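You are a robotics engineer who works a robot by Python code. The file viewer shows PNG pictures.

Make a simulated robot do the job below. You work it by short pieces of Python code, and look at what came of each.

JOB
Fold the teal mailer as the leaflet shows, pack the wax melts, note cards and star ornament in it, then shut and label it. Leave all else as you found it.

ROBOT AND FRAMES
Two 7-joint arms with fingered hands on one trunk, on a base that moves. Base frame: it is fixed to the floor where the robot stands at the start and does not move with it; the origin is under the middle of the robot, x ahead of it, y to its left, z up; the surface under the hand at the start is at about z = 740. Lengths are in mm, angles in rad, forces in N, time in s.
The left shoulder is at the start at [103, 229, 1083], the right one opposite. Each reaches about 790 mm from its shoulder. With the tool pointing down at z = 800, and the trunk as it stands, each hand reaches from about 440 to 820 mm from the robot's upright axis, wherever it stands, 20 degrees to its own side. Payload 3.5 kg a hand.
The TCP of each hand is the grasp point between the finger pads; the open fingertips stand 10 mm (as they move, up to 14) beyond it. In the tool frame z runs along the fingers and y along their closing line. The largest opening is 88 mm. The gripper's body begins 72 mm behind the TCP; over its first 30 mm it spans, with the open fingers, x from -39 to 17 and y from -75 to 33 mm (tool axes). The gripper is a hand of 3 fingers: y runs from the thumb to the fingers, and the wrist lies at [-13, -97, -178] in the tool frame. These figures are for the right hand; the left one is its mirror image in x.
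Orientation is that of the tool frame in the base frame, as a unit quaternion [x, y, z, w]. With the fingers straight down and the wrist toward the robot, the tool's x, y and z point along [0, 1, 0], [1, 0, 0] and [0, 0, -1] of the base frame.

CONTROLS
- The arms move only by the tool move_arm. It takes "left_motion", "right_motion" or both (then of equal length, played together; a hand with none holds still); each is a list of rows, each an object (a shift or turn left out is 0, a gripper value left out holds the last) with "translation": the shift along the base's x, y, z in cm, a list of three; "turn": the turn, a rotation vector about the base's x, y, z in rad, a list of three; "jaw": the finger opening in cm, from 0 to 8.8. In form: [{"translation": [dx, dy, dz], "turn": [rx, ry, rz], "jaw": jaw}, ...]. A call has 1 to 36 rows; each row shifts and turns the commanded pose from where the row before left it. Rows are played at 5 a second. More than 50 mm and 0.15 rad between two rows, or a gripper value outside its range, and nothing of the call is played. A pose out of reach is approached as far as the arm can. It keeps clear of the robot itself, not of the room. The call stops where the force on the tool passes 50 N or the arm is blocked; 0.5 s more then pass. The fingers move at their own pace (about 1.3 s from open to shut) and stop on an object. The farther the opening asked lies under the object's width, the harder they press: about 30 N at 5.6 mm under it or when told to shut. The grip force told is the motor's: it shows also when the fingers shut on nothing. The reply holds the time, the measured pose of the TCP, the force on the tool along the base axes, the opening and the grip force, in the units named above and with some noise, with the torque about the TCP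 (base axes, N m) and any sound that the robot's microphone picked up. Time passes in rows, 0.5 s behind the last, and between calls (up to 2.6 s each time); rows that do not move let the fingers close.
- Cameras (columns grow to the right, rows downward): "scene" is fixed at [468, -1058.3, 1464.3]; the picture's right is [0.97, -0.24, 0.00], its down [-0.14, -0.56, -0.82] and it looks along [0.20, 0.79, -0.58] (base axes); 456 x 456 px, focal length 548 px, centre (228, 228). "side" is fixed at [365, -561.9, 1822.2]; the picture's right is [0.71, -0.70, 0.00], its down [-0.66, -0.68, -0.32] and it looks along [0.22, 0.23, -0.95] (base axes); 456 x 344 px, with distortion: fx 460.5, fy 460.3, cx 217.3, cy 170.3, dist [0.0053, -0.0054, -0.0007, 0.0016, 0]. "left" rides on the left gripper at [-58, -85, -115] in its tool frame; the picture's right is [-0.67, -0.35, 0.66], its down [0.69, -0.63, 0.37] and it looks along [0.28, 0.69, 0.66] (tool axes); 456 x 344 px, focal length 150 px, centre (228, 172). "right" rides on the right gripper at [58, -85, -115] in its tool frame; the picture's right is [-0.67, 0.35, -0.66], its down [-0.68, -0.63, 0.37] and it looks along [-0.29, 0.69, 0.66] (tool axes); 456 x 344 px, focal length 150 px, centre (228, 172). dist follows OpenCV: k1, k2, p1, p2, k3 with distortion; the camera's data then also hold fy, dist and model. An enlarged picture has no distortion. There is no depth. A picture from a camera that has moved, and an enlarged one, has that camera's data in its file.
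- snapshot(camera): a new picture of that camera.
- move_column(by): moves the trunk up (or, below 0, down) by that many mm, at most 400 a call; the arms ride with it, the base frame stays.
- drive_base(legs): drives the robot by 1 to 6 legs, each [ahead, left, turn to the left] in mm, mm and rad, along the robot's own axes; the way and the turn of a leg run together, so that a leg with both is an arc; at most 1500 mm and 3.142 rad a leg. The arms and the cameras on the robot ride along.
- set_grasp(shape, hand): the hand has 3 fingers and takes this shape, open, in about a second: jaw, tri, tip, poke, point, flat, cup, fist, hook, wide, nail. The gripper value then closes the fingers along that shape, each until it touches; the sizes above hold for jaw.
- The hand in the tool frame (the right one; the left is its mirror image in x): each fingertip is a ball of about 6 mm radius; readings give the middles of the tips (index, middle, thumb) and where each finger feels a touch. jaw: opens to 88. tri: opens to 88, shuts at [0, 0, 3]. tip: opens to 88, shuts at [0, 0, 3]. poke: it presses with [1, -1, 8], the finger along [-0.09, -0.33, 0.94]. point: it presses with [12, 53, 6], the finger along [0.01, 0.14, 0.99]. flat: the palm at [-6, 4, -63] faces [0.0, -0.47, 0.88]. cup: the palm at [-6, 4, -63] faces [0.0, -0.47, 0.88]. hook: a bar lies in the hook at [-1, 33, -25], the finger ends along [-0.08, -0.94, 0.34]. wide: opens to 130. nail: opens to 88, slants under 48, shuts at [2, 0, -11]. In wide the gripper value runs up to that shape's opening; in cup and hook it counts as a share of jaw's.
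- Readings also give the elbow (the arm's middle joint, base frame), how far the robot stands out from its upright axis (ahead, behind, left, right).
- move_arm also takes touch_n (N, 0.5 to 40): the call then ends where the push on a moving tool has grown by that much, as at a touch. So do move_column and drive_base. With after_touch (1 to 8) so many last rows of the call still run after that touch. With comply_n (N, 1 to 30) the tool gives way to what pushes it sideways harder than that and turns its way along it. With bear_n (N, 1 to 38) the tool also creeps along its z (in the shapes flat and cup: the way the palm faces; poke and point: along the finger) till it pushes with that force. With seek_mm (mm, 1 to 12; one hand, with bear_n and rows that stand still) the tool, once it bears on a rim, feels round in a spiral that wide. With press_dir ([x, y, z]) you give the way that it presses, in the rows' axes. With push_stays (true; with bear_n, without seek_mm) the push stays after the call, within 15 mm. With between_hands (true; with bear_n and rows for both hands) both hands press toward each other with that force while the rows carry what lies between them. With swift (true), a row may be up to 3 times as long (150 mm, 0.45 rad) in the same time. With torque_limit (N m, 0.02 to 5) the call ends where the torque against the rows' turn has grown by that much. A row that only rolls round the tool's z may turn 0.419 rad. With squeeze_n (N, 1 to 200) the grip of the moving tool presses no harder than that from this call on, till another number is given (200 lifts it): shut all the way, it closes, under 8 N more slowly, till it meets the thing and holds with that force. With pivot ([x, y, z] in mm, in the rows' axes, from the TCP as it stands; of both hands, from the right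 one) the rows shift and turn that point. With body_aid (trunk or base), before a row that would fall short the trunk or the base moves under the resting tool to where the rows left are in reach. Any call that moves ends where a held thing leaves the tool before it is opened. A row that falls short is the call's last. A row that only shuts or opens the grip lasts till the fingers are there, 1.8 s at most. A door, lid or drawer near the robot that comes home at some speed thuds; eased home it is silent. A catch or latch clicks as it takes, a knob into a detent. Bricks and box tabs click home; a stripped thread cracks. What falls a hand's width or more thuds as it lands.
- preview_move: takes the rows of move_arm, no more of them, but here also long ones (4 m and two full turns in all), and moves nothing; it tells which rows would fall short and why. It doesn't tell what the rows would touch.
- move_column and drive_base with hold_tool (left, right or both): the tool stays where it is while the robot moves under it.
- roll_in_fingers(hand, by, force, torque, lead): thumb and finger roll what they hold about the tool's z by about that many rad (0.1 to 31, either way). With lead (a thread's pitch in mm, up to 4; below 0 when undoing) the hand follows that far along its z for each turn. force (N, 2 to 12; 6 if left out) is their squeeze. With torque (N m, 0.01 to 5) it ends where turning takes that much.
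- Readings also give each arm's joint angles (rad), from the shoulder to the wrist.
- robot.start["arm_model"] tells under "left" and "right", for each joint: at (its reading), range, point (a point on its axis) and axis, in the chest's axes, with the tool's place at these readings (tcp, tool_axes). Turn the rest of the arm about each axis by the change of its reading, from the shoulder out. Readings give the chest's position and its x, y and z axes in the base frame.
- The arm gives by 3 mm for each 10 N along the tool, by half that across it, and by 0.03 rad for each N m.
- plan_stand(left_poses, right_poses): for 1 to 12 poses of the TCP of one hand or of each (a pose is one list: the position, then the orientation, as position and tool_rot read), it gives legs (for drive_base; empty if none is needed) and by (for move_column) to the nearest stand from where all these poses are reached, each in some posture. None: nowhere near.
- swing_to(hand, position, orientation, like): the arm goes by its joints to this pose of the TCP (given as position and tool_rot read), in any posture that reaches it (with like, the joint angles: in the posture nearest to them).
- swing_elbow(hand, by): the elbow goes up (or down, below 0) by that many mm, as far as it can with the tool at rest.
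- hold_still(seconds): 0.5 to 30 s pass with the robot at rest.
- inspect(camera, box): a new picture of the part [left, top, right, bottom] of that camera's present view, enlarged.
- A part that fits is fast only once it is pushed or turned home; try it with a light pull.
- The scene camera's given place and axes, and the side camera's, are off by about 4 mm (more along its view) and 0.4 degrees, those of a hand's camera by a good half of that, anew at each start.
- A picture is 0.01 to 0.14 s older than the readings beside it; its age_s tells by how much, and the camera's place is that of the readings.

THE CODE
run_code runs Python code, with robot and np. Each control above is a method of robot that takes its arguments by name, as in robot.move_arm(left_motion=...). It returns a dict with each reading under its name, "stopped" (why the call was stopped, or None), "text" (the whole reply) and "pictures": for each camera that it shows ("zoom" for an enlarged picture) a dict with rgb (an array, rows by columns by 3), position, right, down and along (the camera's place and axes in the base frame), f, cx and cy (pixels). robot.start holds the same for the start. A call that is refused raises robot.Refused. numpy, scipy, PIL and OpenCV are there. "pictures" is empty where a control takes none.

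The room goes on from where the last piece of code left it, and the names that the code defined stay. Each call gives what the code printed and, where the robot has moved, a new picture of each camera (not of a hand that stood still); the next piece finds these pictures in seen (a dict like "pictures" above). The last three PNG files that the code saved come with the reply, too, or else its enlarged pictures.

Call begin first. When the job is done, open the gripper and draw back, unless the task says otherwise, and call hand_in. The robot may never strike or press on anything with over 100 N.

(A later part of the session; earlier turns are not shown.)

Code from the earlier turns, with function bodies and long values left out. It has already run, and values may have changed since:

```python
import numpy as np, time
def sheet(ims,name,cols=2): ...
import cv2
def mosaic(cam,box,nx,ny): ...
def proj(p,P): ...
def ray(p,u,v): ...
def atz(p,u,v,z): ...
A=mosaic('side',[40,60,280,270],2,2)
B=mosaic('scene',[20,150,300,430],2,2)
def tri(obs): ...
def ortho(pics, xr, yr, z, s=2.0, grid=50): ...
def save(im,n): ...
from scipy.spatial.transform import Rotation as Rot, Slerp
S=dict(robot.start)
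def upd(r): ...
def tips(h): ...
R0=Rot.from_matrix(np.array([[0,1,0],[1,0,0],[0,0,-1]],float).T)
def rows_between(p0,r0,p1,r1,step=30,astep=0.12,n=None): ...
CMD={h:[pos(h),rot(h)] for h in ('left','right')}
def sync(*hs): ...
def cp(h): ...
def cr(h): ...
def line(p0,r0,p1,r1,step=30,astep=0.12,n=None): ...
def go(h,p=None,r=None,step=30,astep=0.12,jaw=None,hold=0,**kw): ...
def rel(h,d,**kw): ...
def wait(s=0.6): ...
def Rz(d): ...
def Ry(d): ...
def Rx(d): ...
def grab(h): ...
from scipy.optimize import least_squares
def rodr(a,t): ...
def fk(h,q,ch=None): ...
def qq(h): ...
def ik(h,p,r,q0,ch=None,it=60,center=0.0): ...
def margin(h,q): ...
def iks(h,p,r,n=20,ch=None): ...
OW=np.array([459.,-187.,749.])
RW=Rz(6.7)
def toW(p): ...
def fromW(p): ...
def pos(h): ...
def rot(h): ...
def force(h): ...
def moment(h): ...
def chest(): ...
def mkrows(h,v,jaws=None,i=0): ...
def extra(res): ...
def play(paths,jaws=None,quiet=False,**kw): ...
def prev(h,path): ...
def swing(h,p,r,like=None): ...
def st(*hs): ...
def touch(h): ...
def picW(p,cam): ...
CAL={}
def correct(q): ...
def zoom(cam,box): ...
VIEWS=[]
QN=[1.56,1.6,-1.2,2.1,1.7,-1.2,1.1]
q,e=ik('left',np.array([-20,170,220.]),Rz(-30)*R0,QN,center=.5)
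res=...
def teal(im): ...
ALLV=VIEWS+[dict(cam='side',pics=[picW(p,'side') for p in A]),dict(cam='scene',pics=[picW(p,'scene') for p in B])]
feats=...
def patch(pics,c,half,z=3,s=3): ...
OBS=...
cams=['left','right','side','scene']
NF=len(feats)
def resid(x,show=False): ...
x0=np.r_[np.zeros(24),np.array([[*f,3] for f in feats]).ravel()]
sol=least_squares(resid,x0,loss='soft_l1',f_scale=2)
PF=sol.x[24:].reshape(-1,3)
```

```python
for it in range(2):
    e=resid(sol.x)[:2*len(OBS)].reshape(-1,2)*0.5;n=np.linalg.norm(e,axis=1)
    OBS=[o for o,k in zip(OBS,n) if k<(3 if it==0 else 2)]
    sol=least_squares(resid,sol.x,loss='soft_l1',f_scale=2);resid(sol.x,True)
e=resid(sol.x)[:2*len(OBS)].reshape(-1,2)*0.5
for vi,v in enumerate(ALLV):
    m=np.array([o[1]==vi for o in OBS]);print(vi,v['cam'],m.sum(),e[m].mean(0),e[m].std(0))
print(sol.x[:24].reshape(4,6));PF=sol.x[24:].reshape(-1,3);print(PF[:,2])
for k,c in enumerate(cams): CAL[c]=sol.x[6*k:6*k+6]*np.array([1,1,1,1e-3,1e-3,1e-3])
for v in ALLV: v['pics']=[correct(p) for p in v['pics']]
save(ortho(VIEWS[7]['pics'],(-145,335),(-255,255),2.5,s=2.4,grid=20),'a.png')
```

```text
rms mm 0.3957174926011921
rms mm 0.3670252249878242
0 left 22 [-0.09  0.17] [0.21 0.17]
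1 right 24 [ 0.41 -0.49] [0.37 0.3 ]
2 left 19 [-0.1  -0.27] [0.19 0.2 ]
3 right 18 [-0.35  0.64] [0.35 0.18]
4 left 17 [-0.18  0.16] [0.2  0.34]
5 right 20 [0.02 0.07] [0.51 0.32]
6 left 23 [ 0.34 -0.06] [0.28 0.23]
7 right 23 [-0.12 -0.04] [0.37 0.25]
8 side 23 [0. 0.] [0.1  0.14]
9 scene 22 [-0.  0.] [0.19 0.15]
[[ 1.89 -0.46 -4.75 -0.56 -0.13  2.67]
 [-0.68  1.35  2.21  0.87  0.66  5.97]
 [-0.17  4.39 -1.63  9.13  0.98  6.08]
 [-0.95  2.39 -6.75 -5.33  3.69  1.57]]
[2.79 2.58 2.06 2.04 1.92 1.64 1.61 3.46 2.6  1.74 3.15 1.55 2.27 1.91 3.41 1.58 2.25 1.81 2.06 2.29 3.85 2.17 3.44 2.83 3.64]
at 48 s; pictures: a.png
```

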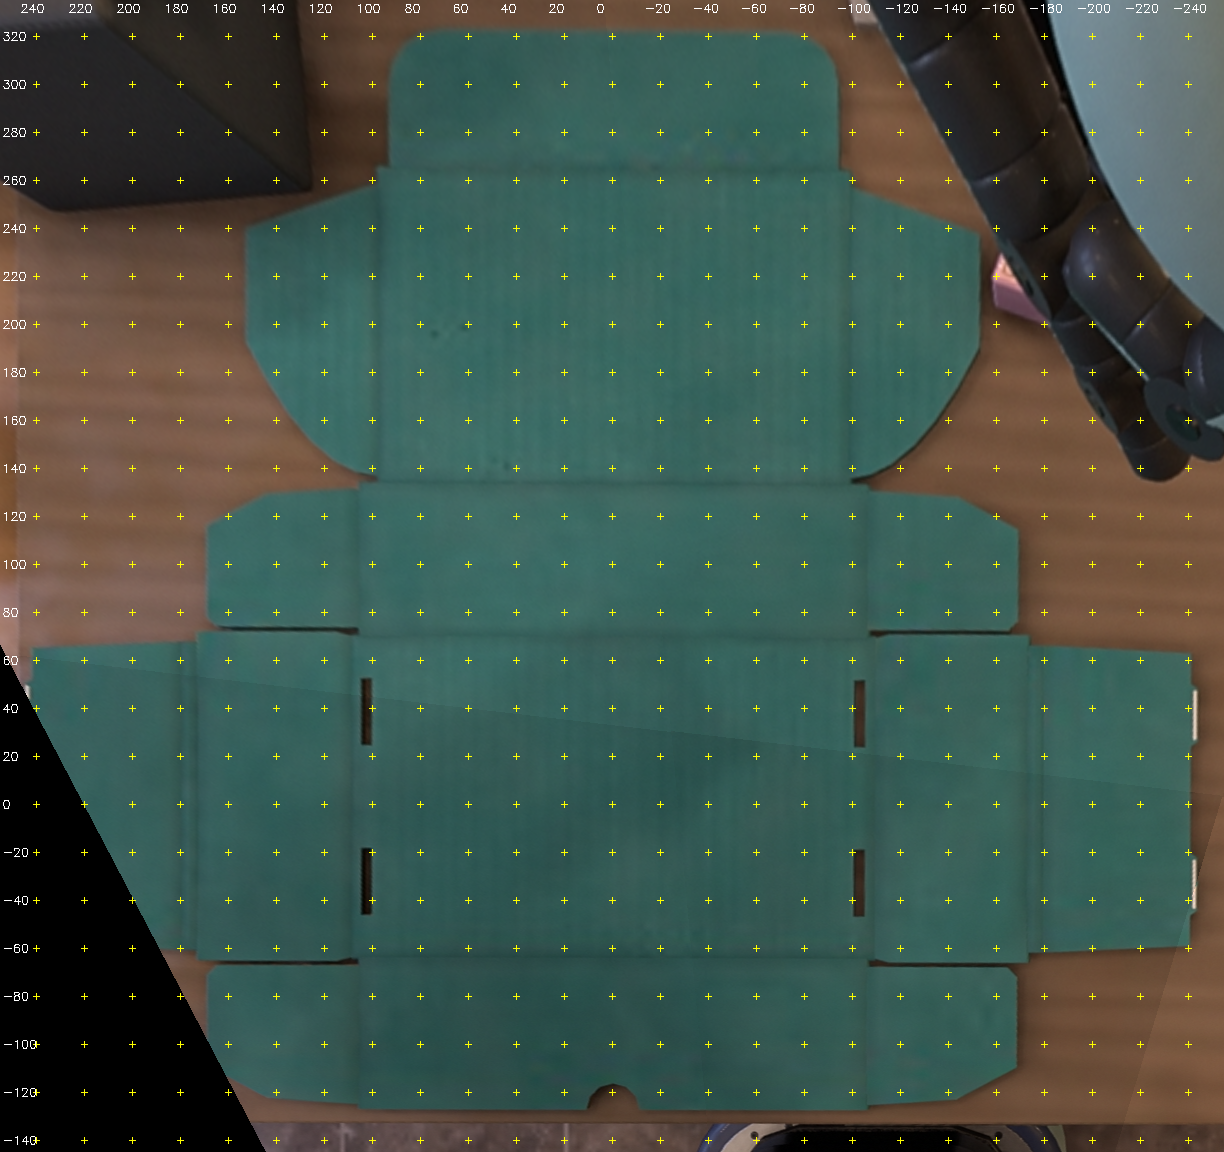

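```python
def plane_img(pics,o,ex,ey,xr,yr,s=2.0,grid=20):
    # image right = ex, image down = ey
    W=int((xr[1]-xr[0])*s);H=int((yr[1]-yr[0])*s)
    X=xr[0]+(np.arange(W)+.5)/s;Y=yr[0]+(np.arange(H)+.5)/s
    P=np.array(o)+X[None,:,None]*np.array(ex)+Y[:,None,None]*np.array(ey)
    out=np.zeros((H,W,3),np.uint8)
    for p in pics:
        uv=proj(p,P).astype(np.float32)-0.5;h,w=p['rgb'].shape[:2]
        m=(uv[...,0]>=-.5)&(uv[...,0]<=w-.5)&(uv[...,1]>=-.5)&(uv[...,1]<=h-.5)&(((P-p['position'])@p['along'])>0)
        im=cv2.remap(p['rgb'],uv[...,0],uv[...,1],cv2.INTER_CUBIC,borderMode=cv2.BORDER_REPLICATE);out[m]=im[m]
    if grid:
        for x in range(int(np.ceil(xr[0]/grid)*grid),int(xr[1]),grid):
            c=int((x-xr[0])*s)
            for y in range(int(np.ceil(yr[0]/grid)*grid),int(yr[1]),grid):
                cv2.drawMarker(out,(c,int((y-yr[0])*s)),(255,255,0),cv2.MARKER_CROSS,5,1)
            cv2.putText(out,str(x),(c-12,10),0,0.35,(255,255,255),1)
        for y in range(int(np.ceil(yr[0]/grid)*grid),int(yr[1]),grid): cv2.putText(out,str(y),(1,int((y-yr[0])*s)+4),0,0.35,(255,255,255),1)
    return out
def campic(cam):
    return zoom(cam,[0,0,456,456 if cam=='scene' else 344])
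FIX={c:campic(c) for c in('scene','side')}
def look(cam,P,half):
    # enlarged picture about point P, half = half width in mm
    p=FIX[cam] if cam in FIX else campic(cam)
    uv=proj(p,P);d=(np.array(P)-p['position'])@p['along'];r=max(half*p['f']/d,20)
    H=456 if cam=='scene' else 344;ry=r*H/456
    r=min(r,228);ry=min(ry,H/2)
    x=np.clip(uv[0],r,456-r);y=np.clip(uv[1],ry,H-ry)
    return zoom(cam,[x-r,y-ry,x+r,y+ry])
def shape(h,s): return upd(robot.set_grasp(shape=s,hand=h))
def jaw(h,j,**kw): return play({h:[tuple(CMD[h])]},{h:j},**kw)
go('left',[-20,200,250],Rz(-30)*R0)
rr=Rz(-8)*Rx(-35)*R0
print(prev('right',line(*CMD['right'],[40,-200,200],rr)))
go('right',[40,-200,200],rr);wait();st('right')
def profile(h='right'):
    R=rot(h);p=look('scene',pos(h)+R.apply([0,5,-40]),105)
    im=plane_img([p],pos(h),R.apply([0,1,0]),R.apply([0,0,1]),(-85,105),(-125,25),s=2.3)
    cv2.putText(im,S[h+'_shape']+' %.0f'%S[h+'_finger_gap'],(320,40),0,0.6,(255,255,0),2)
    print(S[h+'_shape'],S[h+'_finger_gap'],S[h+'_fingertips']);return im
ims=[]
for sh,js in [('jaw',[88,40,0]),('point',[None]),('flat',[None]),('hook',[None]),('nail',[88,48,25,0]),('wide',[None]),('poke',[None])]:
    shape('right',sh)
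    for j in js:
        if j is not None: jaw('right',j)
        wait(.5);ims.append(profile())
sheet(ims[:6],'a.png',3);sheet(ims[6:],'b.png',3)
```

```text
every row is in reach
R p [  38.9 -201.1  199.9] err [-1.1 -1.1 -0.1] F [-0.  -0.1  0.1] gap 0.1 gf 0.1 q [ 2.14  0.97 -1.75  1.9   1.85 -2.07  1.97] touch None
jaw 88.0 [[5.1, 49.3, 1.7], [-9.8, 49.1, 3.4], [-0.1, -50.4, 1.0]]
jaw 38.6 [[4.6, 25.0, 2.9], [-8.2, 25.5, 2.8], [0.3, -26.5, 1.7]]
jaw 0.0 [[5.6, -2.3, 2.0], [-10.3, -1.3, 2.5], [-1.4, 1.3, 0.2]]
point 0.0 [[11.5, 53.2, 0.6], [-7.9, -6.1, -47.9], [14.7, 25.8, -23.0]]
flat 0.0 [[8.7, 78.7, -17.1], [-9.1, 88.2, -15.9], [34.8, 47.0, -40.1]]
hook 39.7 [[7.8, 28.0, -14.4], [-9.1, 30.7, -8.8], [40.5, 41.0, -34.9]]
nail 85.9 [[0.6, 49.1, 2.4], [-7.0, -2.8, -39.1], [-0.6, -50.8, 0.8]]
nail 47.9 [[-0.5, 29.3, -11.0], [-7.3, -3.0, -40.1], [0.9, -31.0, -11.6]]
nail 25.4 [[2.3, 18.4, -10.5], [-6.9, -2.9, -38.9], [1.2, -19.5, -12.2]]
nail 0.0 [[4.3, 1.3, -11.9], [-6.6, -3.0, -43.9], [1.0, -5.3, -12.2]]
wide 129.6 [[5.4, 69.7, -11.4], [-9.1, 71.6, -10.5], [0.2, -71.6, -13.3]]
poke 0.2 [[2.4, 1.1, 3.5], [-6.8, -3.7, -38.6], [5.0, -1.6, -34.0]]
at 77 s; pictures: scene, right, left, side, a.png, b.png
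```

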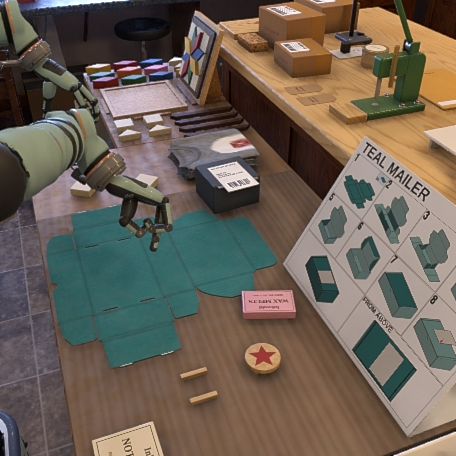

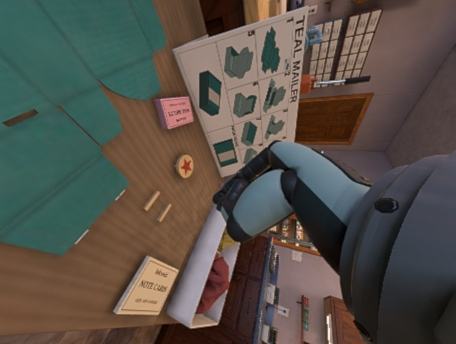

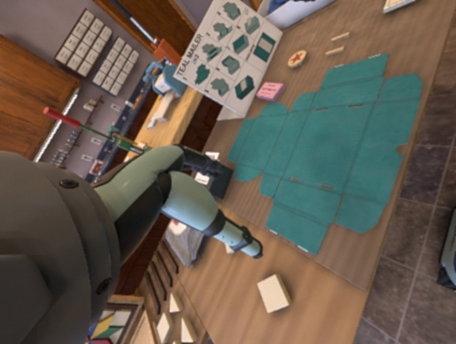

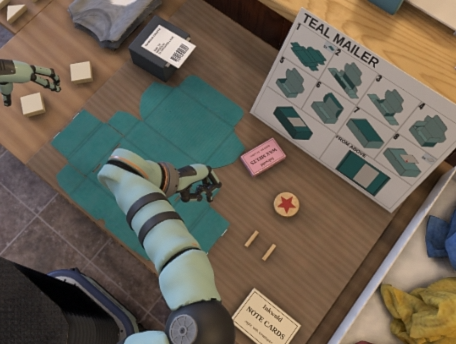

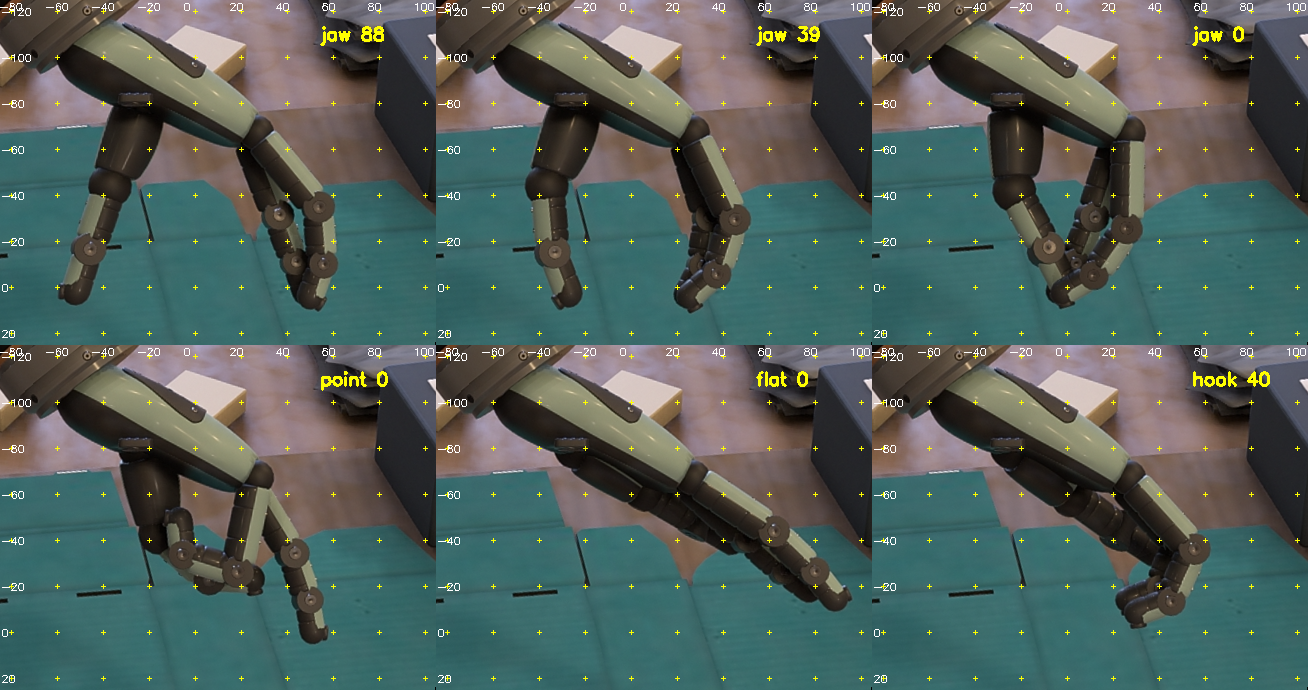

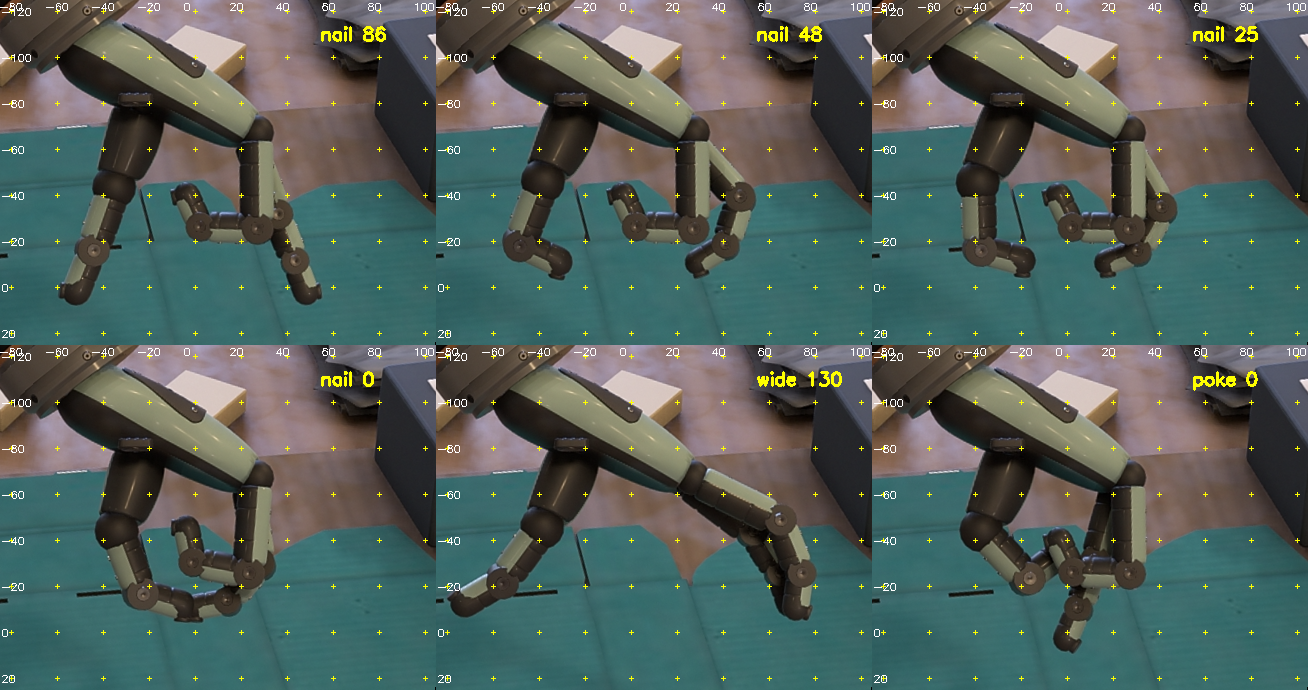

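```python
shape('right','nail');jaw('right',40);wait(.5)
R=rot('right');p=look('scene',pos('right')+R.apply([0,0,-15]),55)
im=plane_img([p],pos('right'),R.apply([0,1,0]),R.apply([0,0,1]),(-55,55),(-35,5),s=9,grid=5);print(S['right_fingertips'])
z=look('right',tips('right')[0],22);z2=look('right',tips('right')[2],22)
save(im,'a.png');sheet([z['rgb'],z2['rgb']],'b.png')
jaw('right',0);wait(.5)
R=rot('right');p=look('scene',pos('right')+R.apply([0,0,-15]),55)
im2=plane_img([p],pos('right'),R.apply([0,1,0]),R.apply([0,0,1]),(-55,55),(-35,5),s=9,grid=5);print(S['right_fingertips'])
save(np.vstack([im,im2]),'a.png')
```

```text
[[0.8, 25.8, -10.6], [-7.1, -3.9, -39.6], [0.3, -26.9, -12.3]]
[[4.0, 2.6, -11.2], [-7.4, -2.6, -43.2], [0.9, -5.9, -12.6]]
at 82 s; pictures: scene, side, b.png, a.png
```

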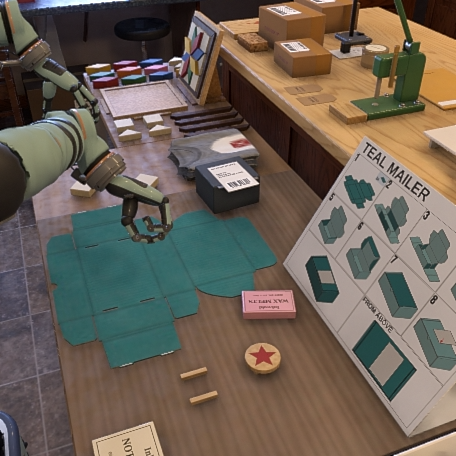

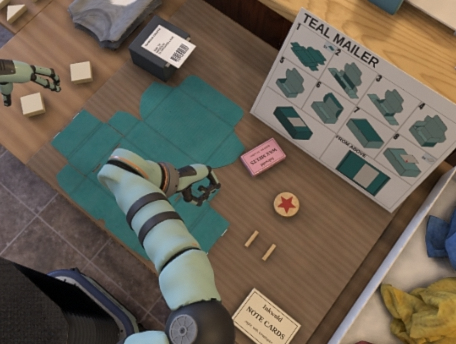

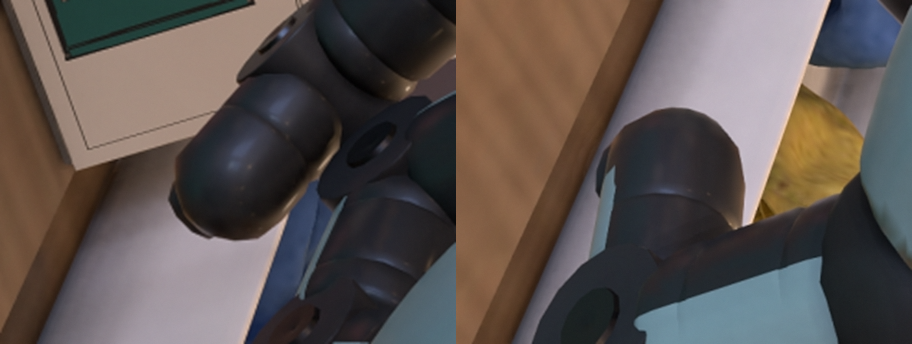

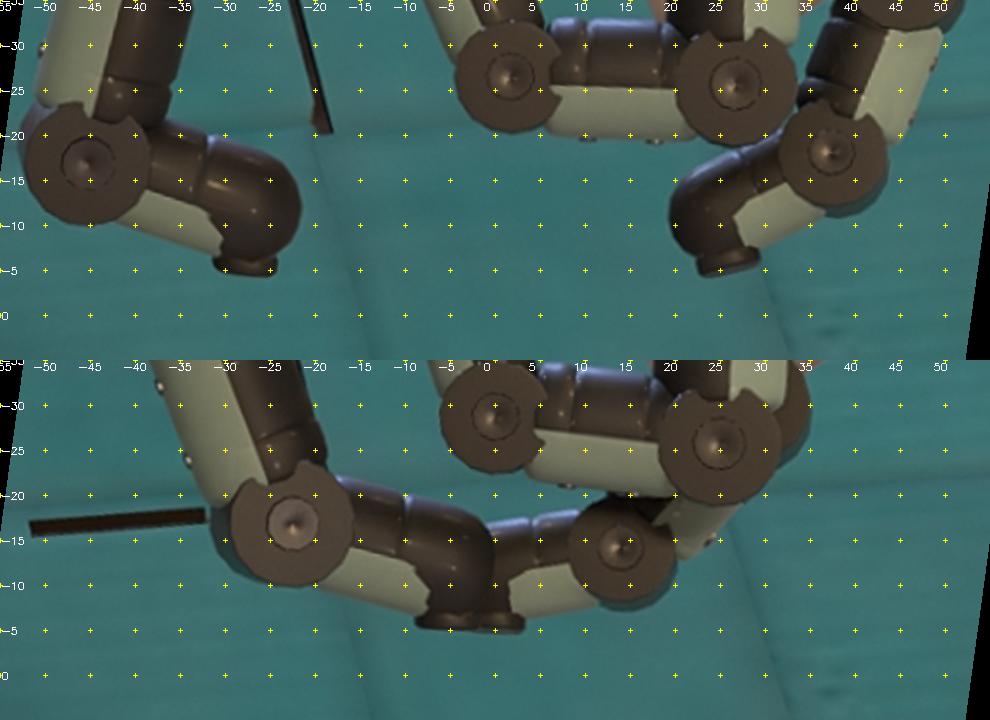

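```python
TH=2.6
def mir(P,sa=1,sb=1): return [(a*sa,b*sb) for a,b in P]
PAN={}  # name:(parent,hinge point,hinge axis,polygon)
PAN['base']=(None,None,None,[(-66.7,-107.7),(66.7,-107.7),(66.7,107.7),(-66.7,107.7)])
PAN['F']=('base',(-66.7,0),(0,1),[(-66.7,-105.8),(-66.7,105.8),(-130.3,105.8),(-130.3,11),(-122,7),(-119.5,0),(-122,-7),(-130.3,-11),(-130.3,-105.8)])
PAN['B']=('base',(66.7,0),(0,-1),[(66.7,-105.8),(130.8,-105.8),(130.8,105.8),(66.7,105.8)])
PAN['lid']=('B',(130.8,0),(0,-1),[(130.8,-97.7),(262,-97.7),(262,97.7),(130.8,97.7)])
PAN['T']=('lid',(262,0),(0,-1),[(262,-93.5),(299,-93.5),(313,-87.5),(319,-73.5),(319,73.5),(313,87.5),(299,93.5),(262,93.5)])
ear=[(70,105.8),(70.3,164),(74,168),(113,168),(126,143),(129,105.8)]
wing=[(133,97.7),(137,113),(146,127),(165,141),(188,152.5),(235,152.5),(254.5,97.7)]
for n,s in(('L',1),('R',-1)):
    PAN['eF'+n]=('F',(0,105.8*s),(s,0),mir(ear,-1,s));PAN['eB'+n]=('B',(0,105.8*s),(s,0),mir(ear,1,s))
    PAN['w'+n]=('lid',(0,97.7*s),(s,0),mir(wing,1,s))
    PAN['S'+n]=('base',(0,107.7*s),(s,0),mir([(-68.3,107.7),(68.3,107.7),(68.3,173),(-68.3,173)],1,s))
    PAN['P'+n]=('S'+n,(0,173*s),(s,0),mir([(-64.3,173),(64.3,173),(64.3,179.7),(-64.3,179.7)],1,s))
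    PAN['I'+n]=('P'+n,(0,179.7*s),(s,0),mir([(-64,179.7),(64,179.7),(61,241),(47,241),(46,244.5),(25,244.5),(24,241),(-24,241),(-25,244.5),(-46,244.5),(-47,241),(-61,241)],1,s))
BX=dict(u=3.2,v=-0.3,yaw=-0.25,z=0.,pitch=0.,roll=0.,**{k:0. for k in PAN if k!='base'})
def frames(b):
    R=Rot.from_euler('ZYX',[b['yaw'],b['pitch'],b['roll']],degrees=True).as_matrix()
    T={'base':(R,np.array([b['u'],b['v'],b['z']+TH/2]))}
    for k,(par,hp,ax,poly) in PAN.items():
        if par is None: continue
        Rp,tp=T[par];Q=rodr(np.array([*ax,0.]),np.radians(b[k]));h=np.array([*hp,0.])
        T[k]=(Rp@Q,tp+Rp@(h-Q@h))
    return T
def bp(name,a,b_,n=0,b=None):
    R,t=frames(b or BX)[name];return R@np.array([a,b_,n])+t
def polys(b=None,n=0):
    T=frames(b or BX);return {k:np.array([[*p,n] for p in PAN[k][3]])@T[k][0].T+T[k][1] for k in PAN}
def drawpoly(im,p,P,col,closed=True,th=1):
    Q=[];P=np.array(P,float)
    for i in range(len(P) if closed else len(P)-1):
        a,b=P[i],P[(i+1)%len(P)];da=(a-p['position'])@p['along'];db=(b-p['position'])@p['along']
        if da<10 and db<10: continue
        if da<10: a=a+(b-a)*(10-da)/(db-da)
        if db<10: b=b+(a-b)*(10-db)/(da-db)
        uv=np.clip((proj(p,np.array([a,b]))-0.5)*16,-1e6,1e6).astype(int)
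        cv2.line(im,tuple(uv[0].tolist()),tuple(uv[1].tolist()),col,th,cv2.LINE_AA,4)
def over(p,b=None,only=None):
    im=p['rgb'].copy()
    for k,P in polys(b).items():
        if only is None or k in only: drawpoly(im,p,P,(255,255,0))
    return im
# hand capsules (right hand, tool frame): chains of (point, radius)
HS={'jaw88':dict(i=[(10,24,-67),(8,38,-32),(6,44,-11),(5,49,2)],m=[(-9,28,-69),(-9,54,-35),(-9,56,-10),(-9,49.5,3)],t=[(3,-24,-76),(2,-37,-45),(1,-46,-17),(0,-50.4,1)]),
'jaw40':dict(i=[(10,24,-67),(8,33,-31),(6,32,-10),(4.6,25,3)],m=[(-9,28,-69),(-9,45,-30),(-9,38,-7),(-8.2,25.5,3)],t=[(3,-24,-76),(2,-37,-45),(1,-33,-16),(0,-26.5,2)]),
'jaw0':dict(i=[(10,24,-67),(8,22,-29),(6,14,-8),(5,5,3)],m=[(-9,28,-69),(-9,30,-26),(-9,17,-5),(-9,5,3)],t=[(3,-22,-76),(2,-26,-43),(1,-13,-17),(0,-6,2)]),
'point':dict(i=[(10,24,-67),(11,43,-35),(11,50,-14),(11.5,53,0.6)],m=[(-9,28,-69),(-9,18,-26),(-9,-6,-34),(-8,-6,-48)],t=[(3,-20,-74),(8,-17,-42),(12,7,-23),(14.7,26,-23)]),
'flat':dict(i=[(10,24,-67),(10,52,-41),(9,67,-27),(8.7,78.7,-17)],m=[(-9,28,-69),(-9,63,-44),(-9,80,-26),(-9,88.2,-16)],t=[(8,-20,-78),(27,7,-60),(33,31,-48),(34.8,47,-40)]),
'nail40':dict(i=[(10,24,-67),(6,46,-38),(3,37.5,-18),(0.8,25.8,-10.8)],m=[(-9,28,-69),(-8,27,-26),(-8,2,-27),(-7,-4,-40)],t=[(3,-24,-76),(2,-40,-46),(1,-45,-17),(0.3,-27,-12.2)]),
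'nail88':dict(i=[(10,24,-67),(6,37,-32),(3,43,-11),(0.6,49,2.4)],m=[(-9,28,-69),(-8,27,-26),(-8,2,-27),(-7,-4,-40)],t=[(3,-24,-76),(2,-35,-45),(1,-44,-17),(-0.6,-50.8,0.8)]),
'wide':dict(i=[(10,24,-67),(8,57,-45),(6,66,-25),(5.4,70,-11.4)],m=[(-9,28,-69),(-9,65,-50),(-9,74,-26),(-9,71.6,-10.5)],t=[(3,-26,-76),(2,-40,-47),(1,-57,-22),(0,-71.6,-13.3)]),
'poke':dict(i=[(10,24,-67),(7,14,-32),(4,5,-11),(2,0,3)],m=[(-9,28,-69),(-8,27,-26),(-8,2,-27),(-7,-4,-39)],t=[(3,-26,-76),(3,-39,-46),(4,-16,-24),(5,-2,-34)])}
def spheres(h,sh):
    out=[];lab=[]
    def cap(a,b,ra,rb,l,ds=4):
        a=np.array(a,float);b=np.array(b,float);n=max(1,int(np.linalg.norm(b-a)/ds))
        for k in range(n+1): out.append([*(a+(b-a)*k/n),ra+(rb-ra)*k/n]);lab.append(l)
    for f,c in HS[sh].items():
        rr=[12,8,6.8,6] if f=='t' else [7,6.8,6.2,6]
        for k in range(3): cap(c[k],c[k+1],rr[k],rr[k+1],f+str(k))
    for x in(-11,7): cap((x,-45,-104),(x,18,-73),16,11,'palm',8)
    cap((-13,-70,-140),(-13,-97,-178),42,52,'wrist',12);cap((20,-75,-130),(58,-85,-115),10,10,'cam',8);cap((58,-85,-115),(62,-94,-124),19,19,'cam',10)
    o=np.array(out)
    if h=='left': o[:,0]*=-1
    return o,np.array(lab)
SPH={(h,s):spheres(h,s) for h in('left','right') for s in HS}
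def hand_pts(h,sh,p,r):
    o,l=SPH[h,sh];return r.apply(o[:,:3])+p,o[:,3],l
def pdist(poly,Q):
    # distance from points (panel coords) to the flat polygon
    poly=np.array(poly,float);a=poly;b=np.roll(poly,-1,0);ab=b-a
    d=Q[:,None,:2]-a[None];t=np.clip((d*ab).sum(-1)/(ab*ab).sum(-1),0,1);e=np.linalg.norm(d-t[...,None]*ab,axis=-1).min(1)
    y=Q[:,1][:,None];cond=(a[:,1]>y)!=(b[:,1]>y);xi=a[:,0]+(y-a[:,1])*ab[:,0]/np.where(ab[:,1]==0,1e-9,ab[:,1])
    ins=((cond&(Q[:,0][:,None]<xi)).sum(1)%2)==1
    return np.hypot(np.where(ins,0,e),Q[:,2])
def clear(h,sh,p,r,b=None,lim=6):
    P,rad,l=hand_pts(h,sh,p,r);T=frames(b or BX);out={}
    for k in PAN:
        d=pdist(PAN[k][3],(P-T[k][1])@T[k][0])-rad-TH/2;i=d.argmin()
        if d[i]<lim: out[k]=(round(float(d[i]),1),str(l[i]))
    d=np.where(P[:,0]>-133,P[:,2],np.hypot(P[:,0]+133,np.maximum(P[:,2],0)))-rad;i=d.argmin()
    if d[i]<lim: out['table']=(round(float(d[i]),1),str(l[i]))
    return out
def hh(shl,pl,rl,shr,pr,rr):
    A_,ra,la=hand_pts('left',shl,pl,rl);B_,rb,lb=hand_pts('right',shr,pr,rr)
    D=np.linalg.norm(A_[:,None]-B_[None],axis=-1)-ra[:,None]-rb[None];i,j=np.unravel_index(D.argmin(),D.shape);return round(float(D[i,j]),1),str(la[i]),str(lb[j])
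def TIP(h,sh,f):
    p=np.array(HS[sh][f][3],float)
    if h=='left': p[0]*=-1
    return p
def at(h,sh,f,P,r): return np.array(P,float)-r.apply(TIP(h,sh,f))
def reach(h,p,r,q0=None):
    q,e=ik(h,np.array(p,float),r,qq(h) if q0 is None else q0,center=.5);return q,round(e,1),round(margin(h,q),2)
def ori(yaw,pitch=0,roll=0): # pitch>0 lifts the fingers forward; roll about the heading
    return Rz(yaw)*Rx(roll)*Ry(-pitch)*R0
# flat fingers point 35 deg below the horizontal at pitch 0
for yaw in(30,45,60):
  for pit in(0,10,20):
    r=ori(yaw,pit);print(yaw,pit,reach('right',at('right','flat','m',[-140,-50,-8],r),r,QN),reach('right',at('right','flat','m',[-60,-50,50],r),r,QN)[1:])
for yaw in(-60,-75,-90): print(reach('left',[15,20,12],ori(yaw),QN))
save(over(look('side',[80,0,0],280)),'a.png')
```

```text
30 0 (array([ 0.77,  0.92, -1.3 ,  2.51,  0.66, -1.78,  1.74]), np.float64(54.0), np.float64(0.0)) (np.float64(2.7), np.float64(0.0))
30 10 (array([ 0.62,  0.94, -1.34,  2.51,  0.23, -1.57,  1.66]), np.float64(29.6), np.float64(0.0)) (np.float64(11.1), np.float64(0.0))
30 20 (array([ 0.51,  0.96, -1.38,  2.47, -0.17, -1.35,  1.68]), np.float64(0.0), np.float64(0.04)) (np.float64(0.0), np.float64(0.02))
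45 0 (array([ 0.79,  1.12, -1.24,  2.51,  0.66, -1.33,  1.31]), np.float64(39.8), np.float64(0.0)) (np.float64(0.0), np.float64(0.06))
45 10 (array([ 0.63,  1.15, -1.24,  2.51,  0.27, -1.08,  1.29]), np.float64(12.0), np.float64(0.0)) (np.float64(0.0), np.float64(0.05))
45 20 (array([ 0.5 ,  1.14, -1.24,  2.44, -0.15, -0.84,  1.38]), np.float64(0.0), np.float64(0.07)) (np.float64(0.0), np.float64(0.09))
60 0 (array([ 0.85,  1.25, -1.21,  2.49,  0.84, -0.97,  0.83]), np.float64(0.0), np.float64(0.03)) (np.float64(0.0), np.float64(0.18))
60 10 (array([ 0.73,  1.28, -1.23,  2.44,  0.48, -0.67,  0.85]), np.float64(0.0), np.float64(0.08)) (np.float64(0.0), np.float64(0.19))
60 20 (array([ 0.59,  1.26, -1.2 ,  2.34,  0.04, -0.4 ,  0.99]), np.float64(0.0), np.float64(0.17)) (np.float64(0.0), np.float64(0.24))
(array([ 1.39,  0.79, -1.27,  1.71,  1.41, -0.93,  0.48]), np.float64(0.0), np.float64(0.8))
(array([ 1.39,  0.77, -1.25,  1.61,  1.72, -0.94, -0.  ]), np.float64(0.0), np.float64(0.91))
(array([ 1.33,  0.69, -1.11,  1.47,  1.95, -1.15, -0.37]), np.float64(0.0), np.float64(0.91))
at 82 s; pictures: a.png
```

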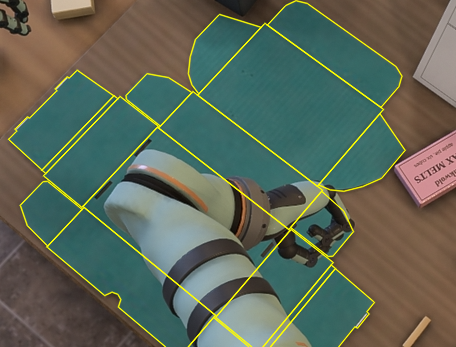

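```python
def go2(pl,rl,pr,rr,step=30,astep=0.12,jaws=None,**kw):
    pl=cp('left') if pl is None else pl;pr=cp('right') if pr is None else pr
    rl=cr('left') if rl is None else rl;rr=cr('right') if rr is None else rr
    n=max(len(line(*CMD['left'],pl,rl,step,astep)),len(line(*CMD['right'],pr,rr,step,astep)))
    return play({'left':line(*CMD['left'],pl,rl,n=n),'right':line(*CMD['right'],pr,rr,n=n)},jaws,**kw)
shape('right','flat')
rr=ori(60,15)
go2([15,10,50],ori(-70,1),at('right','flat','m',[-165,-90,90],rr),rr);wait();st()
go('left',[15,10,20]);
go('left',[15,10,2],step=2,touch_n=3,quiet=True);wait();st('left')
rel('left',[0,0,-1.5]);wait();st('left');print(tips('left'))
```

```text
>> right hand out of reach, approached as far as the arm can: row 6 (row 6: joint 4 at its end (1 is at the shoulder); short by 20.0 mm and 0.087 rad)
L p [ -3.1 106.3 148.7] err [0.1 0.1 0. ] F [-1.5 -0.2  0.4] gap 87.8 gf 0.1 q [ 1.55  1.2  -1.17  2.05  1.68 -1.1   0.7 ] touch None
R p [ -70.1 -180.4  137.4] err [0.2 0.1 0. ] F [-0.  -0.1  0.4] gap 0.0 gf 0.1 q [ 1.78  1.36 -1.51  2.52  1.33 -1.62  1.72] touch None
L p [14.9  8.2 12. ] err [-0.1 -0.1  0. ] F [-0.2  0.5  0.7] gap 88.1 gf 0.1 q [ 1.39  0.77 -1.28  1.77  1.23 -1.01  0.84] touch  [-, [6.4, 53.0, 10.2], -]
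L p [14.9  8.1 12. ] err [-0.  -0.2  1.5] F [0.5 0.9 3. ] gap 87.9 gf 0.1 q [ 1.39  0.77 -1.28  1.77  1.22 -1.    0.84] touch  [-, [7.6, 52.9, 9.6], -]
[[ 42.33 -32.65   9.63]
 [ 53.54 -23.92   8.83]
 [-17.01  46.55  10.96]]
at 91 s; pictures: scene, right, left, side
```

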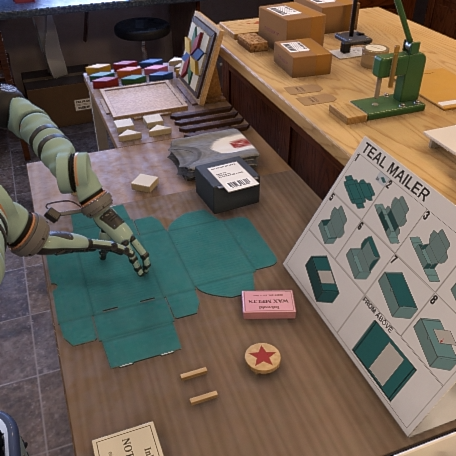

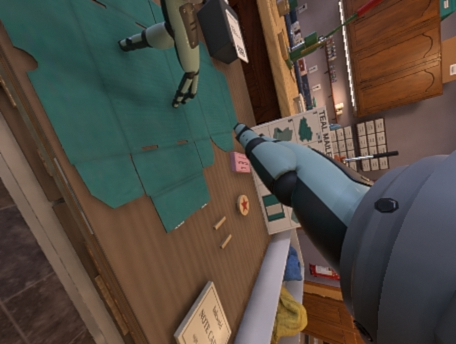

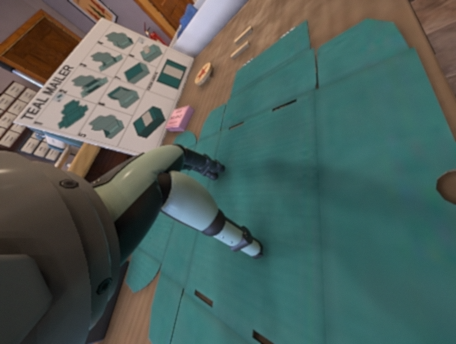

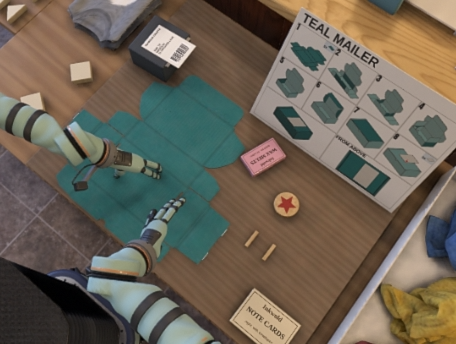

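```python
class Short(Exception): pass
_play=play
def play(paths,jaws=None,allow=False,**kw):
    res=_play(paths,jaws,**kw)
    if res['short'] and not allow: raise Short('fell short')
    if res['stopped'] and 'touch_n' not in kw and 'torque_limit' not in kw and not allow: raise Short(res['stopped'])
    return res
rel('left',[0,0,40])
print(chest())
res=upd(robot.move_column(by=90));wait();sync();st();print(chest(),S['trunk travel left (down, up)'])
for q4 in (0.05,0.5,1,1.5,2,2.51):
    q=qq('right');q[3]=q4;P=fk('right',q)[2];print(q4,np.linalg.norm(P[5]-P[1]),P[1])
for yaw in(45,60,70):
  for pit in(10,20):
    r=ori(yaw,pit);print(yaw,pit,reach('right',at('right','flat','m',[-140,-70,-8],r),r,QN),reach('right',at('right','flat','m',[-165,-90,90],r),r,QN)[1:])
r=ori(90);print(reach('right',at('right','nail40','t',[85,-168,7],r),r,QN))
```

```text
(array([-469.22,    1.56,  309.9 ]), array([[ 0.97,  0.  ,  0.26],
       [-0.  ,  1.  , -0.  ],
       [-0.26,  0.  ,  0.97]]))
L p [ 15.1   9.5 139.4] err [0. 0. 0.] F [-0.4 -0.4 -0.7] gap 88.0 gf 0.0 q [ 1.3   0.7  -1.19  1.64  1.38 -1.06  0.68] touch None
R p [ -69.4 -183.4  226.9] err [0. 0. 0.] F [-0.4 -0.5 -0.7] gap 0.0 gf 0.1 q [ 1.42  1.25 -1.26  2.38  1.33 -1.66  1.56] touch None
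(array([-506.58,    1.51,  405.  ]), array([[ 0.99,  0.  ,  0.14],
       [-0.  ,  1.  , -0.  ],
       [-0.14,  0.  ,  0.99]])) [-234.0, 221.0]
0.05 588.2916091581376 [-448.92 -232.28  414.27]
0.5 583.0834531741476 [-448.92 -232.28  414.27]
1 542.9084304397378 [-448.92 -232.28  414.27]
1.5 469.0105074168792 [-448.92 -232.28  414.27]
2 366.00358700720153 [-448.92 -232.28  414.27]
2.51 237.66653138811344 [-448.92 -232.28  414.27]
45 10 (array([ 0.54,  1.04, -1.37,  2.14,  0.01, -0.72,  1.29]), np.float64(0.0), np.float64(0.37)) (np.float64(0.0), np.float64(0.0))
45 20 (array([ 0.36,  0.99, -1.26,  2.03, -0.46, -0.51,  1.47]), np.float64(0.0), np.float64(0.49)) (np.float64(0.0), np.float64(0.1))
60 10 (array([ 0.66,  1.11, -1.41,  2.04,  0.26, -0.36,  0.8 ]), np.float64(0.0), np.float64(0.48)) (np.float64(0.0), np.float64(0.12))
60 20 (array([ 0.46,  1.05, -1.24,  1.92, -0.19, -0.1 ,  0.98]), np.float64(0.0), np.float64(0.6)) (np.float64(0.0), np.float64(0.22))
70 10 (array([ 0.87,  1.13, -1.6 ,  1.94,  0.63, -0.14,  0.34]), np.float64(0.0), np.float64(0.57)) (np.float64(0.0), np.float64(0.22))
70 20 (array([ 0.69,  1.08, -1.46,  1.82,  0.14,  0.12,  0.59]), np.float64(0.0), np.float64(0.7)) (np.float64(0.0), np.float64(0.32))
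(array([ 1.24,  0.27, -0.61,  0.16,  1.98, -1.48, -1.32]), np.float64(10.9), np.float64(0.13))
at 94 s; pictures: scene, right, left, side
```

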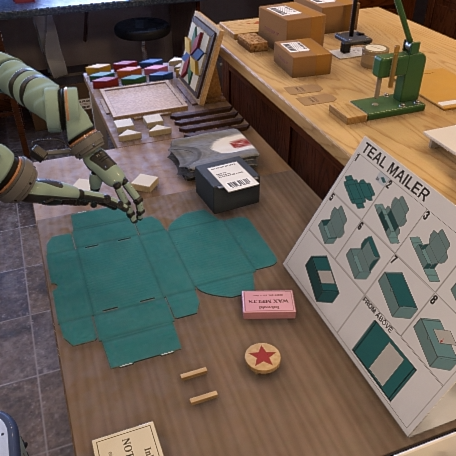

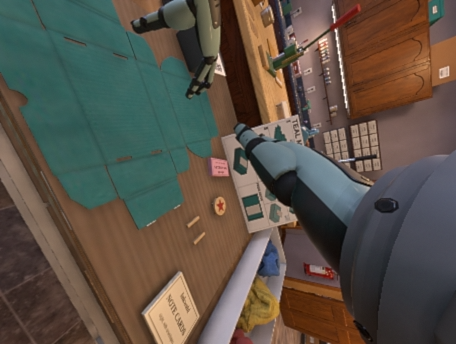

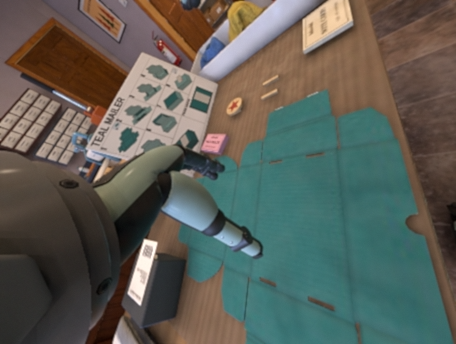

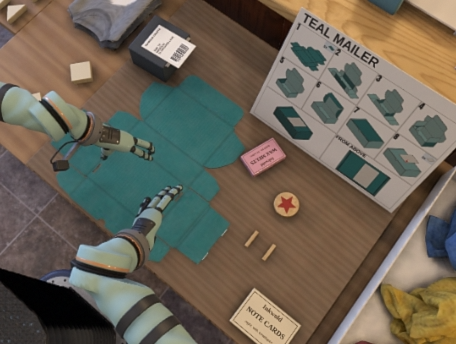

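```python
def press(h,N,d=(0,0,-1),maxd=25,step=1.5):
    d=np.array(d,float);d/=np.linalg.norm(d)
    wait(.5);f0=force(h)
    res=go(h,cp(h)+d*maxd,step=step,touch_n=2,quiet=True)
    if not res['stopped']: print('no touch');return
    for k in range(6):
        wait(.5);f=-(force(h)-f0)@d
        if f>N-0.8: break
        rel(h,d*min(2.0,max(0.6,(N-f)*0.4)))
    print('press',h,round(f,1))
rr=ori(50,15)
go2([15,10,50],ori(-65,1),at('right','flat','m',[-130,-120,110],rr),rr);wait();st()
go('left',[15,10,20]);press('left',6);st('left');print(tips('left'))
rel('left',[-17,0,0],step=3);wait();st('left')
BX['u']-=16
def views(c=None,half=230,model=True,cams=('side','scene'),name='a.png',extra=()):
    c=[BX['u']+20,BX['v'],30] if c is None else c
    global LP
    LP={k:look(k,c,half) for k in cams}
    sheet([over(p) if model else p['rgb'] for p in LP.values()]+list(extra),name)
views(cams=('side','scene','left','right'))
```

```text
L p [15.6 10.2 52.5] err [0.6 0.2 2.5] F [ 0.1 -0.9 -0.4] gap 88.0 gf 0.1 q [ 1.15  0.58 -1.2   1.38  1.52 -0.85  0.04] touch None
R p [-190.4 -176.5   72. ] err [-1.4 -0.2  0.3] F [0.4 0.8 0. ] gap 0.0 gf 0.1 q [ 0.56  1.43 -1.2   2.38  0.17 -0.45  1.12] touch None
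press left 6.0
L p [15.5  8.2 12.3] err [ 0.4 -0.   3.7] F [-1.8  1.   4.9] gap 82.6 gf 0.0 q [ 1.09  0.52 -1.21  1.26  1.5  -0.78 -0.08] touch  [-, [8.5, 53.3, 9.0], [-0.2, -49.9, 7.2]]
[[ 31.48 -38.3   10.74]
 [ 44.81 -32.82  10.9 ]
 [ -5.69  53.31  10.12]]
L p [-1.6  9.8 10.5] err [0.4 1.6 1.9] F [0.3 0.6 4.9] gap 78.1 gf 0.1 q [ 1.07  0.55 -1.22  1.35  1.43 -0.78  0.01] touch  [-, [7.5, 50.6, 9.4], [-4.5, -49.8, 7.2]]
at 107 s; pictures: scene, right, left, side, a.png
```

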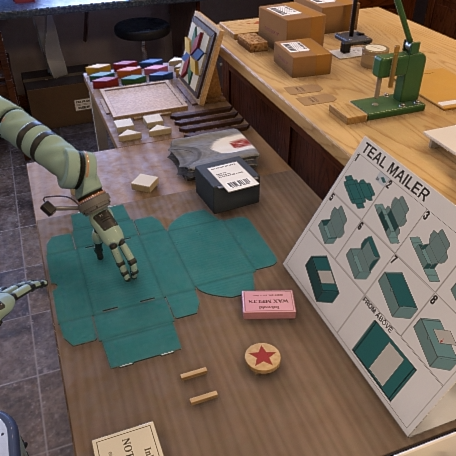

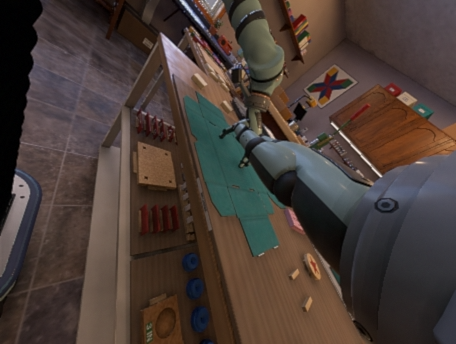

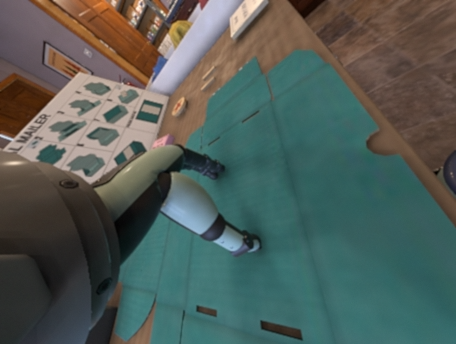

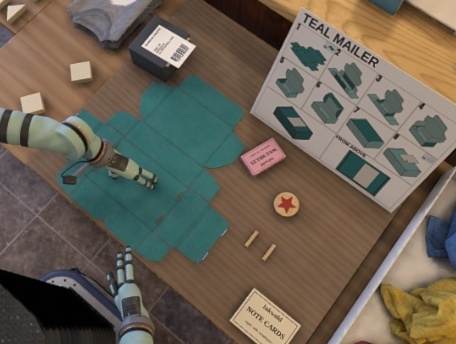

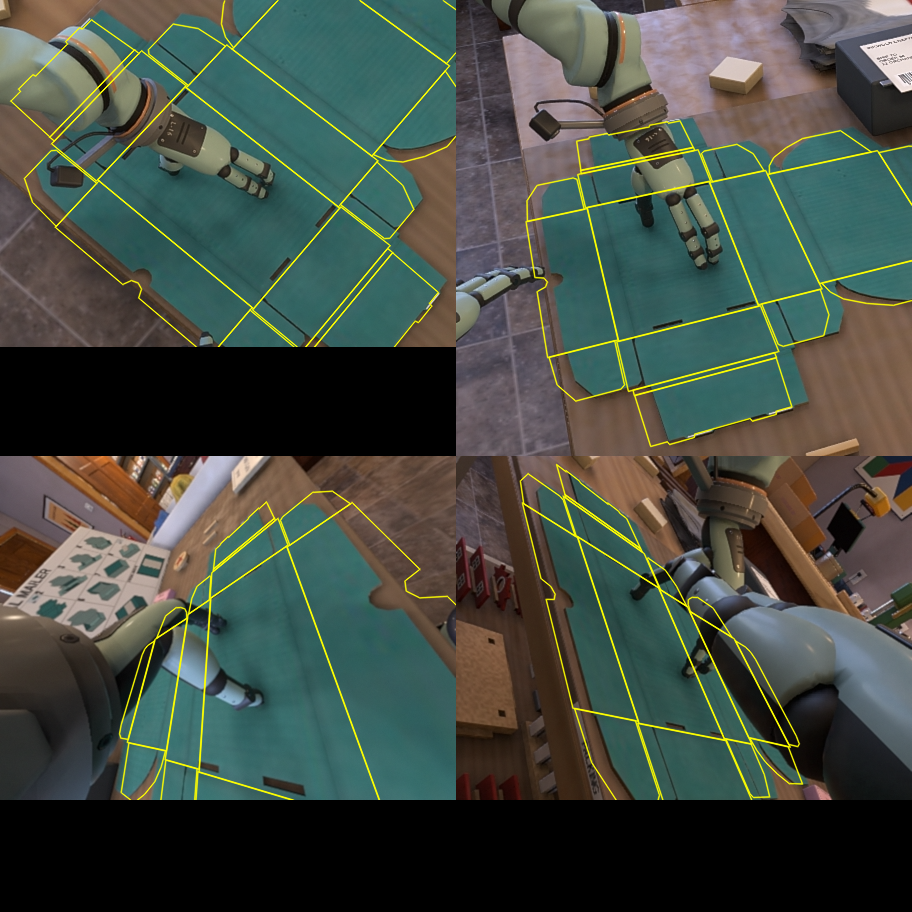

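```python
BX['u']+=16
print(S['left_fingertips']);print(tips('left'));print(moment('left'))
wait(2);st('left');print(tips('left'))
sheet([look('scene',tips('left')[1],35)['rgb'],look('left',tips('left')[2],30)['rgb']],'a.png')
```

```text
[[-5.2, 48.8, 2.9], [8.7, 48.9, 4.3], [-1.1, -45.7, 0.8]]
[[ 14.36 -36.73   8.84]
 [ 27.02 -30.98   7.49]
 [-21.85  50.68   8.52]]
[-0.1  -0.1  -0.02]
L p [-1.5  9.6 10.1] err [0.5 1.4 1.5] F [-0.5  0.7  4.6] gap 76.6 gf 0.1 q [ 1.07  0.55 -1.22  1.35  1.43 -0.79  0.02] touch  [-, [7.2, 52.6, 9.3], [-3.1, -49.8, 7.5]]
[[ 14.44 -36.83   8.14]
 [ 28.18 -31.52   8.9 ]
 [-21.7   51.83   8.69]]
at 112 s; pictures: scene, side, a.png
```

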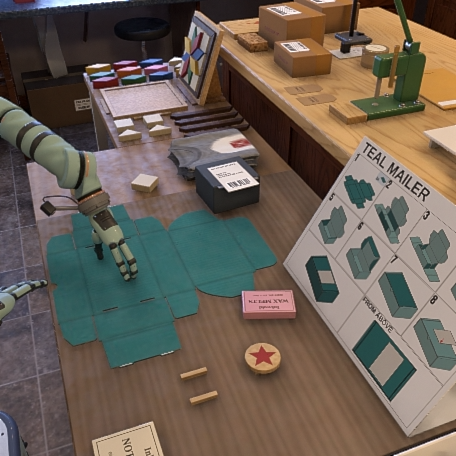

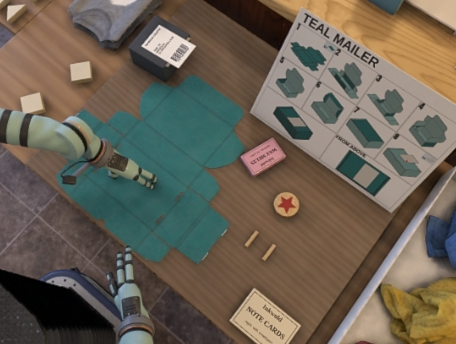

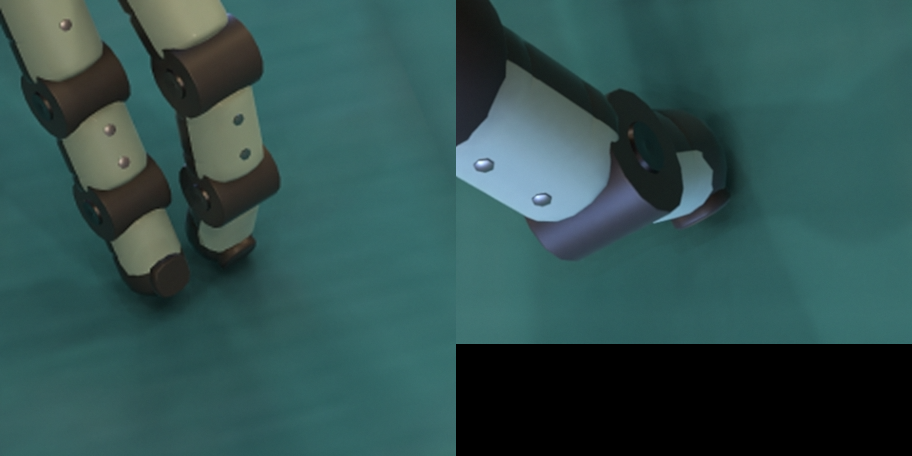

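```python
rel('right',[0,0,40])
shape('right','nail');jaw('right',40)
rr=ori(10,6)
P=at('right','nail40','t',[-134.5,-85,40],rr)
print(reach('right',P,rr),clear('right','nail40',P-[0,0,32],rr),hh('jaw88',pos('left'),rot('left'),'nail40',P+[90,0,20],rr))
print(prev('right',line(*CMD['right'],P+[0,0,20],rr)))
go('right',P+[0,0,20],rr);go('right',P-[0,0,20],rr);wait();st();print(tips('right'),S['right_fingertips'])
sheet([look('right',tips('right')[2]-[0,0,10],30)['rgb'],look('scene',tips('right')[2]-[0,0,10],45)['rgb']],'a.png')
```

```text
(array([ 0.62,  0.67, -1.06,  2.09,  0.53, -1.61,  1.67]), np.float64(0.0), np.float64(0.43)) {'F': (2.4, 't2'), 'table': (2.1, 't2')} (33.4, 'm0', 'i1')
every row is in reach
L p [-1.6  9.7 10.7] err [0.4 1.5 2.1] F [-0.3 -1.1  5.8] gap 79.4 gf 0.0 q [ 1.07  0.55 -1.22  1.35  1.43 -0.79  0.01] touch  [-, [8.0, 52.3, 9.7], [-3.2, -49.9, 8.3]]
R p [-108.1  -81.4   11.3] err [-1.4 -1.   0.6] F [ 0.7 -0.1 -0.3] gap 41.7 gf 0.1 q [ 0.67  0.69 -1.17  2.05  0.48 -1.56  1.75] touch None
[[ -84.16  -75.48   25.2 ]
 [-113.48  -90.     50.02]
 [-136.29  -85.03   20.53]] [[1.6, 26.0, -11.2], [-7.6, -2.6, -39.2], [1.4, -27.2, -12.2]]
at 123 s; pictures: scene, right, side, a.png
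```

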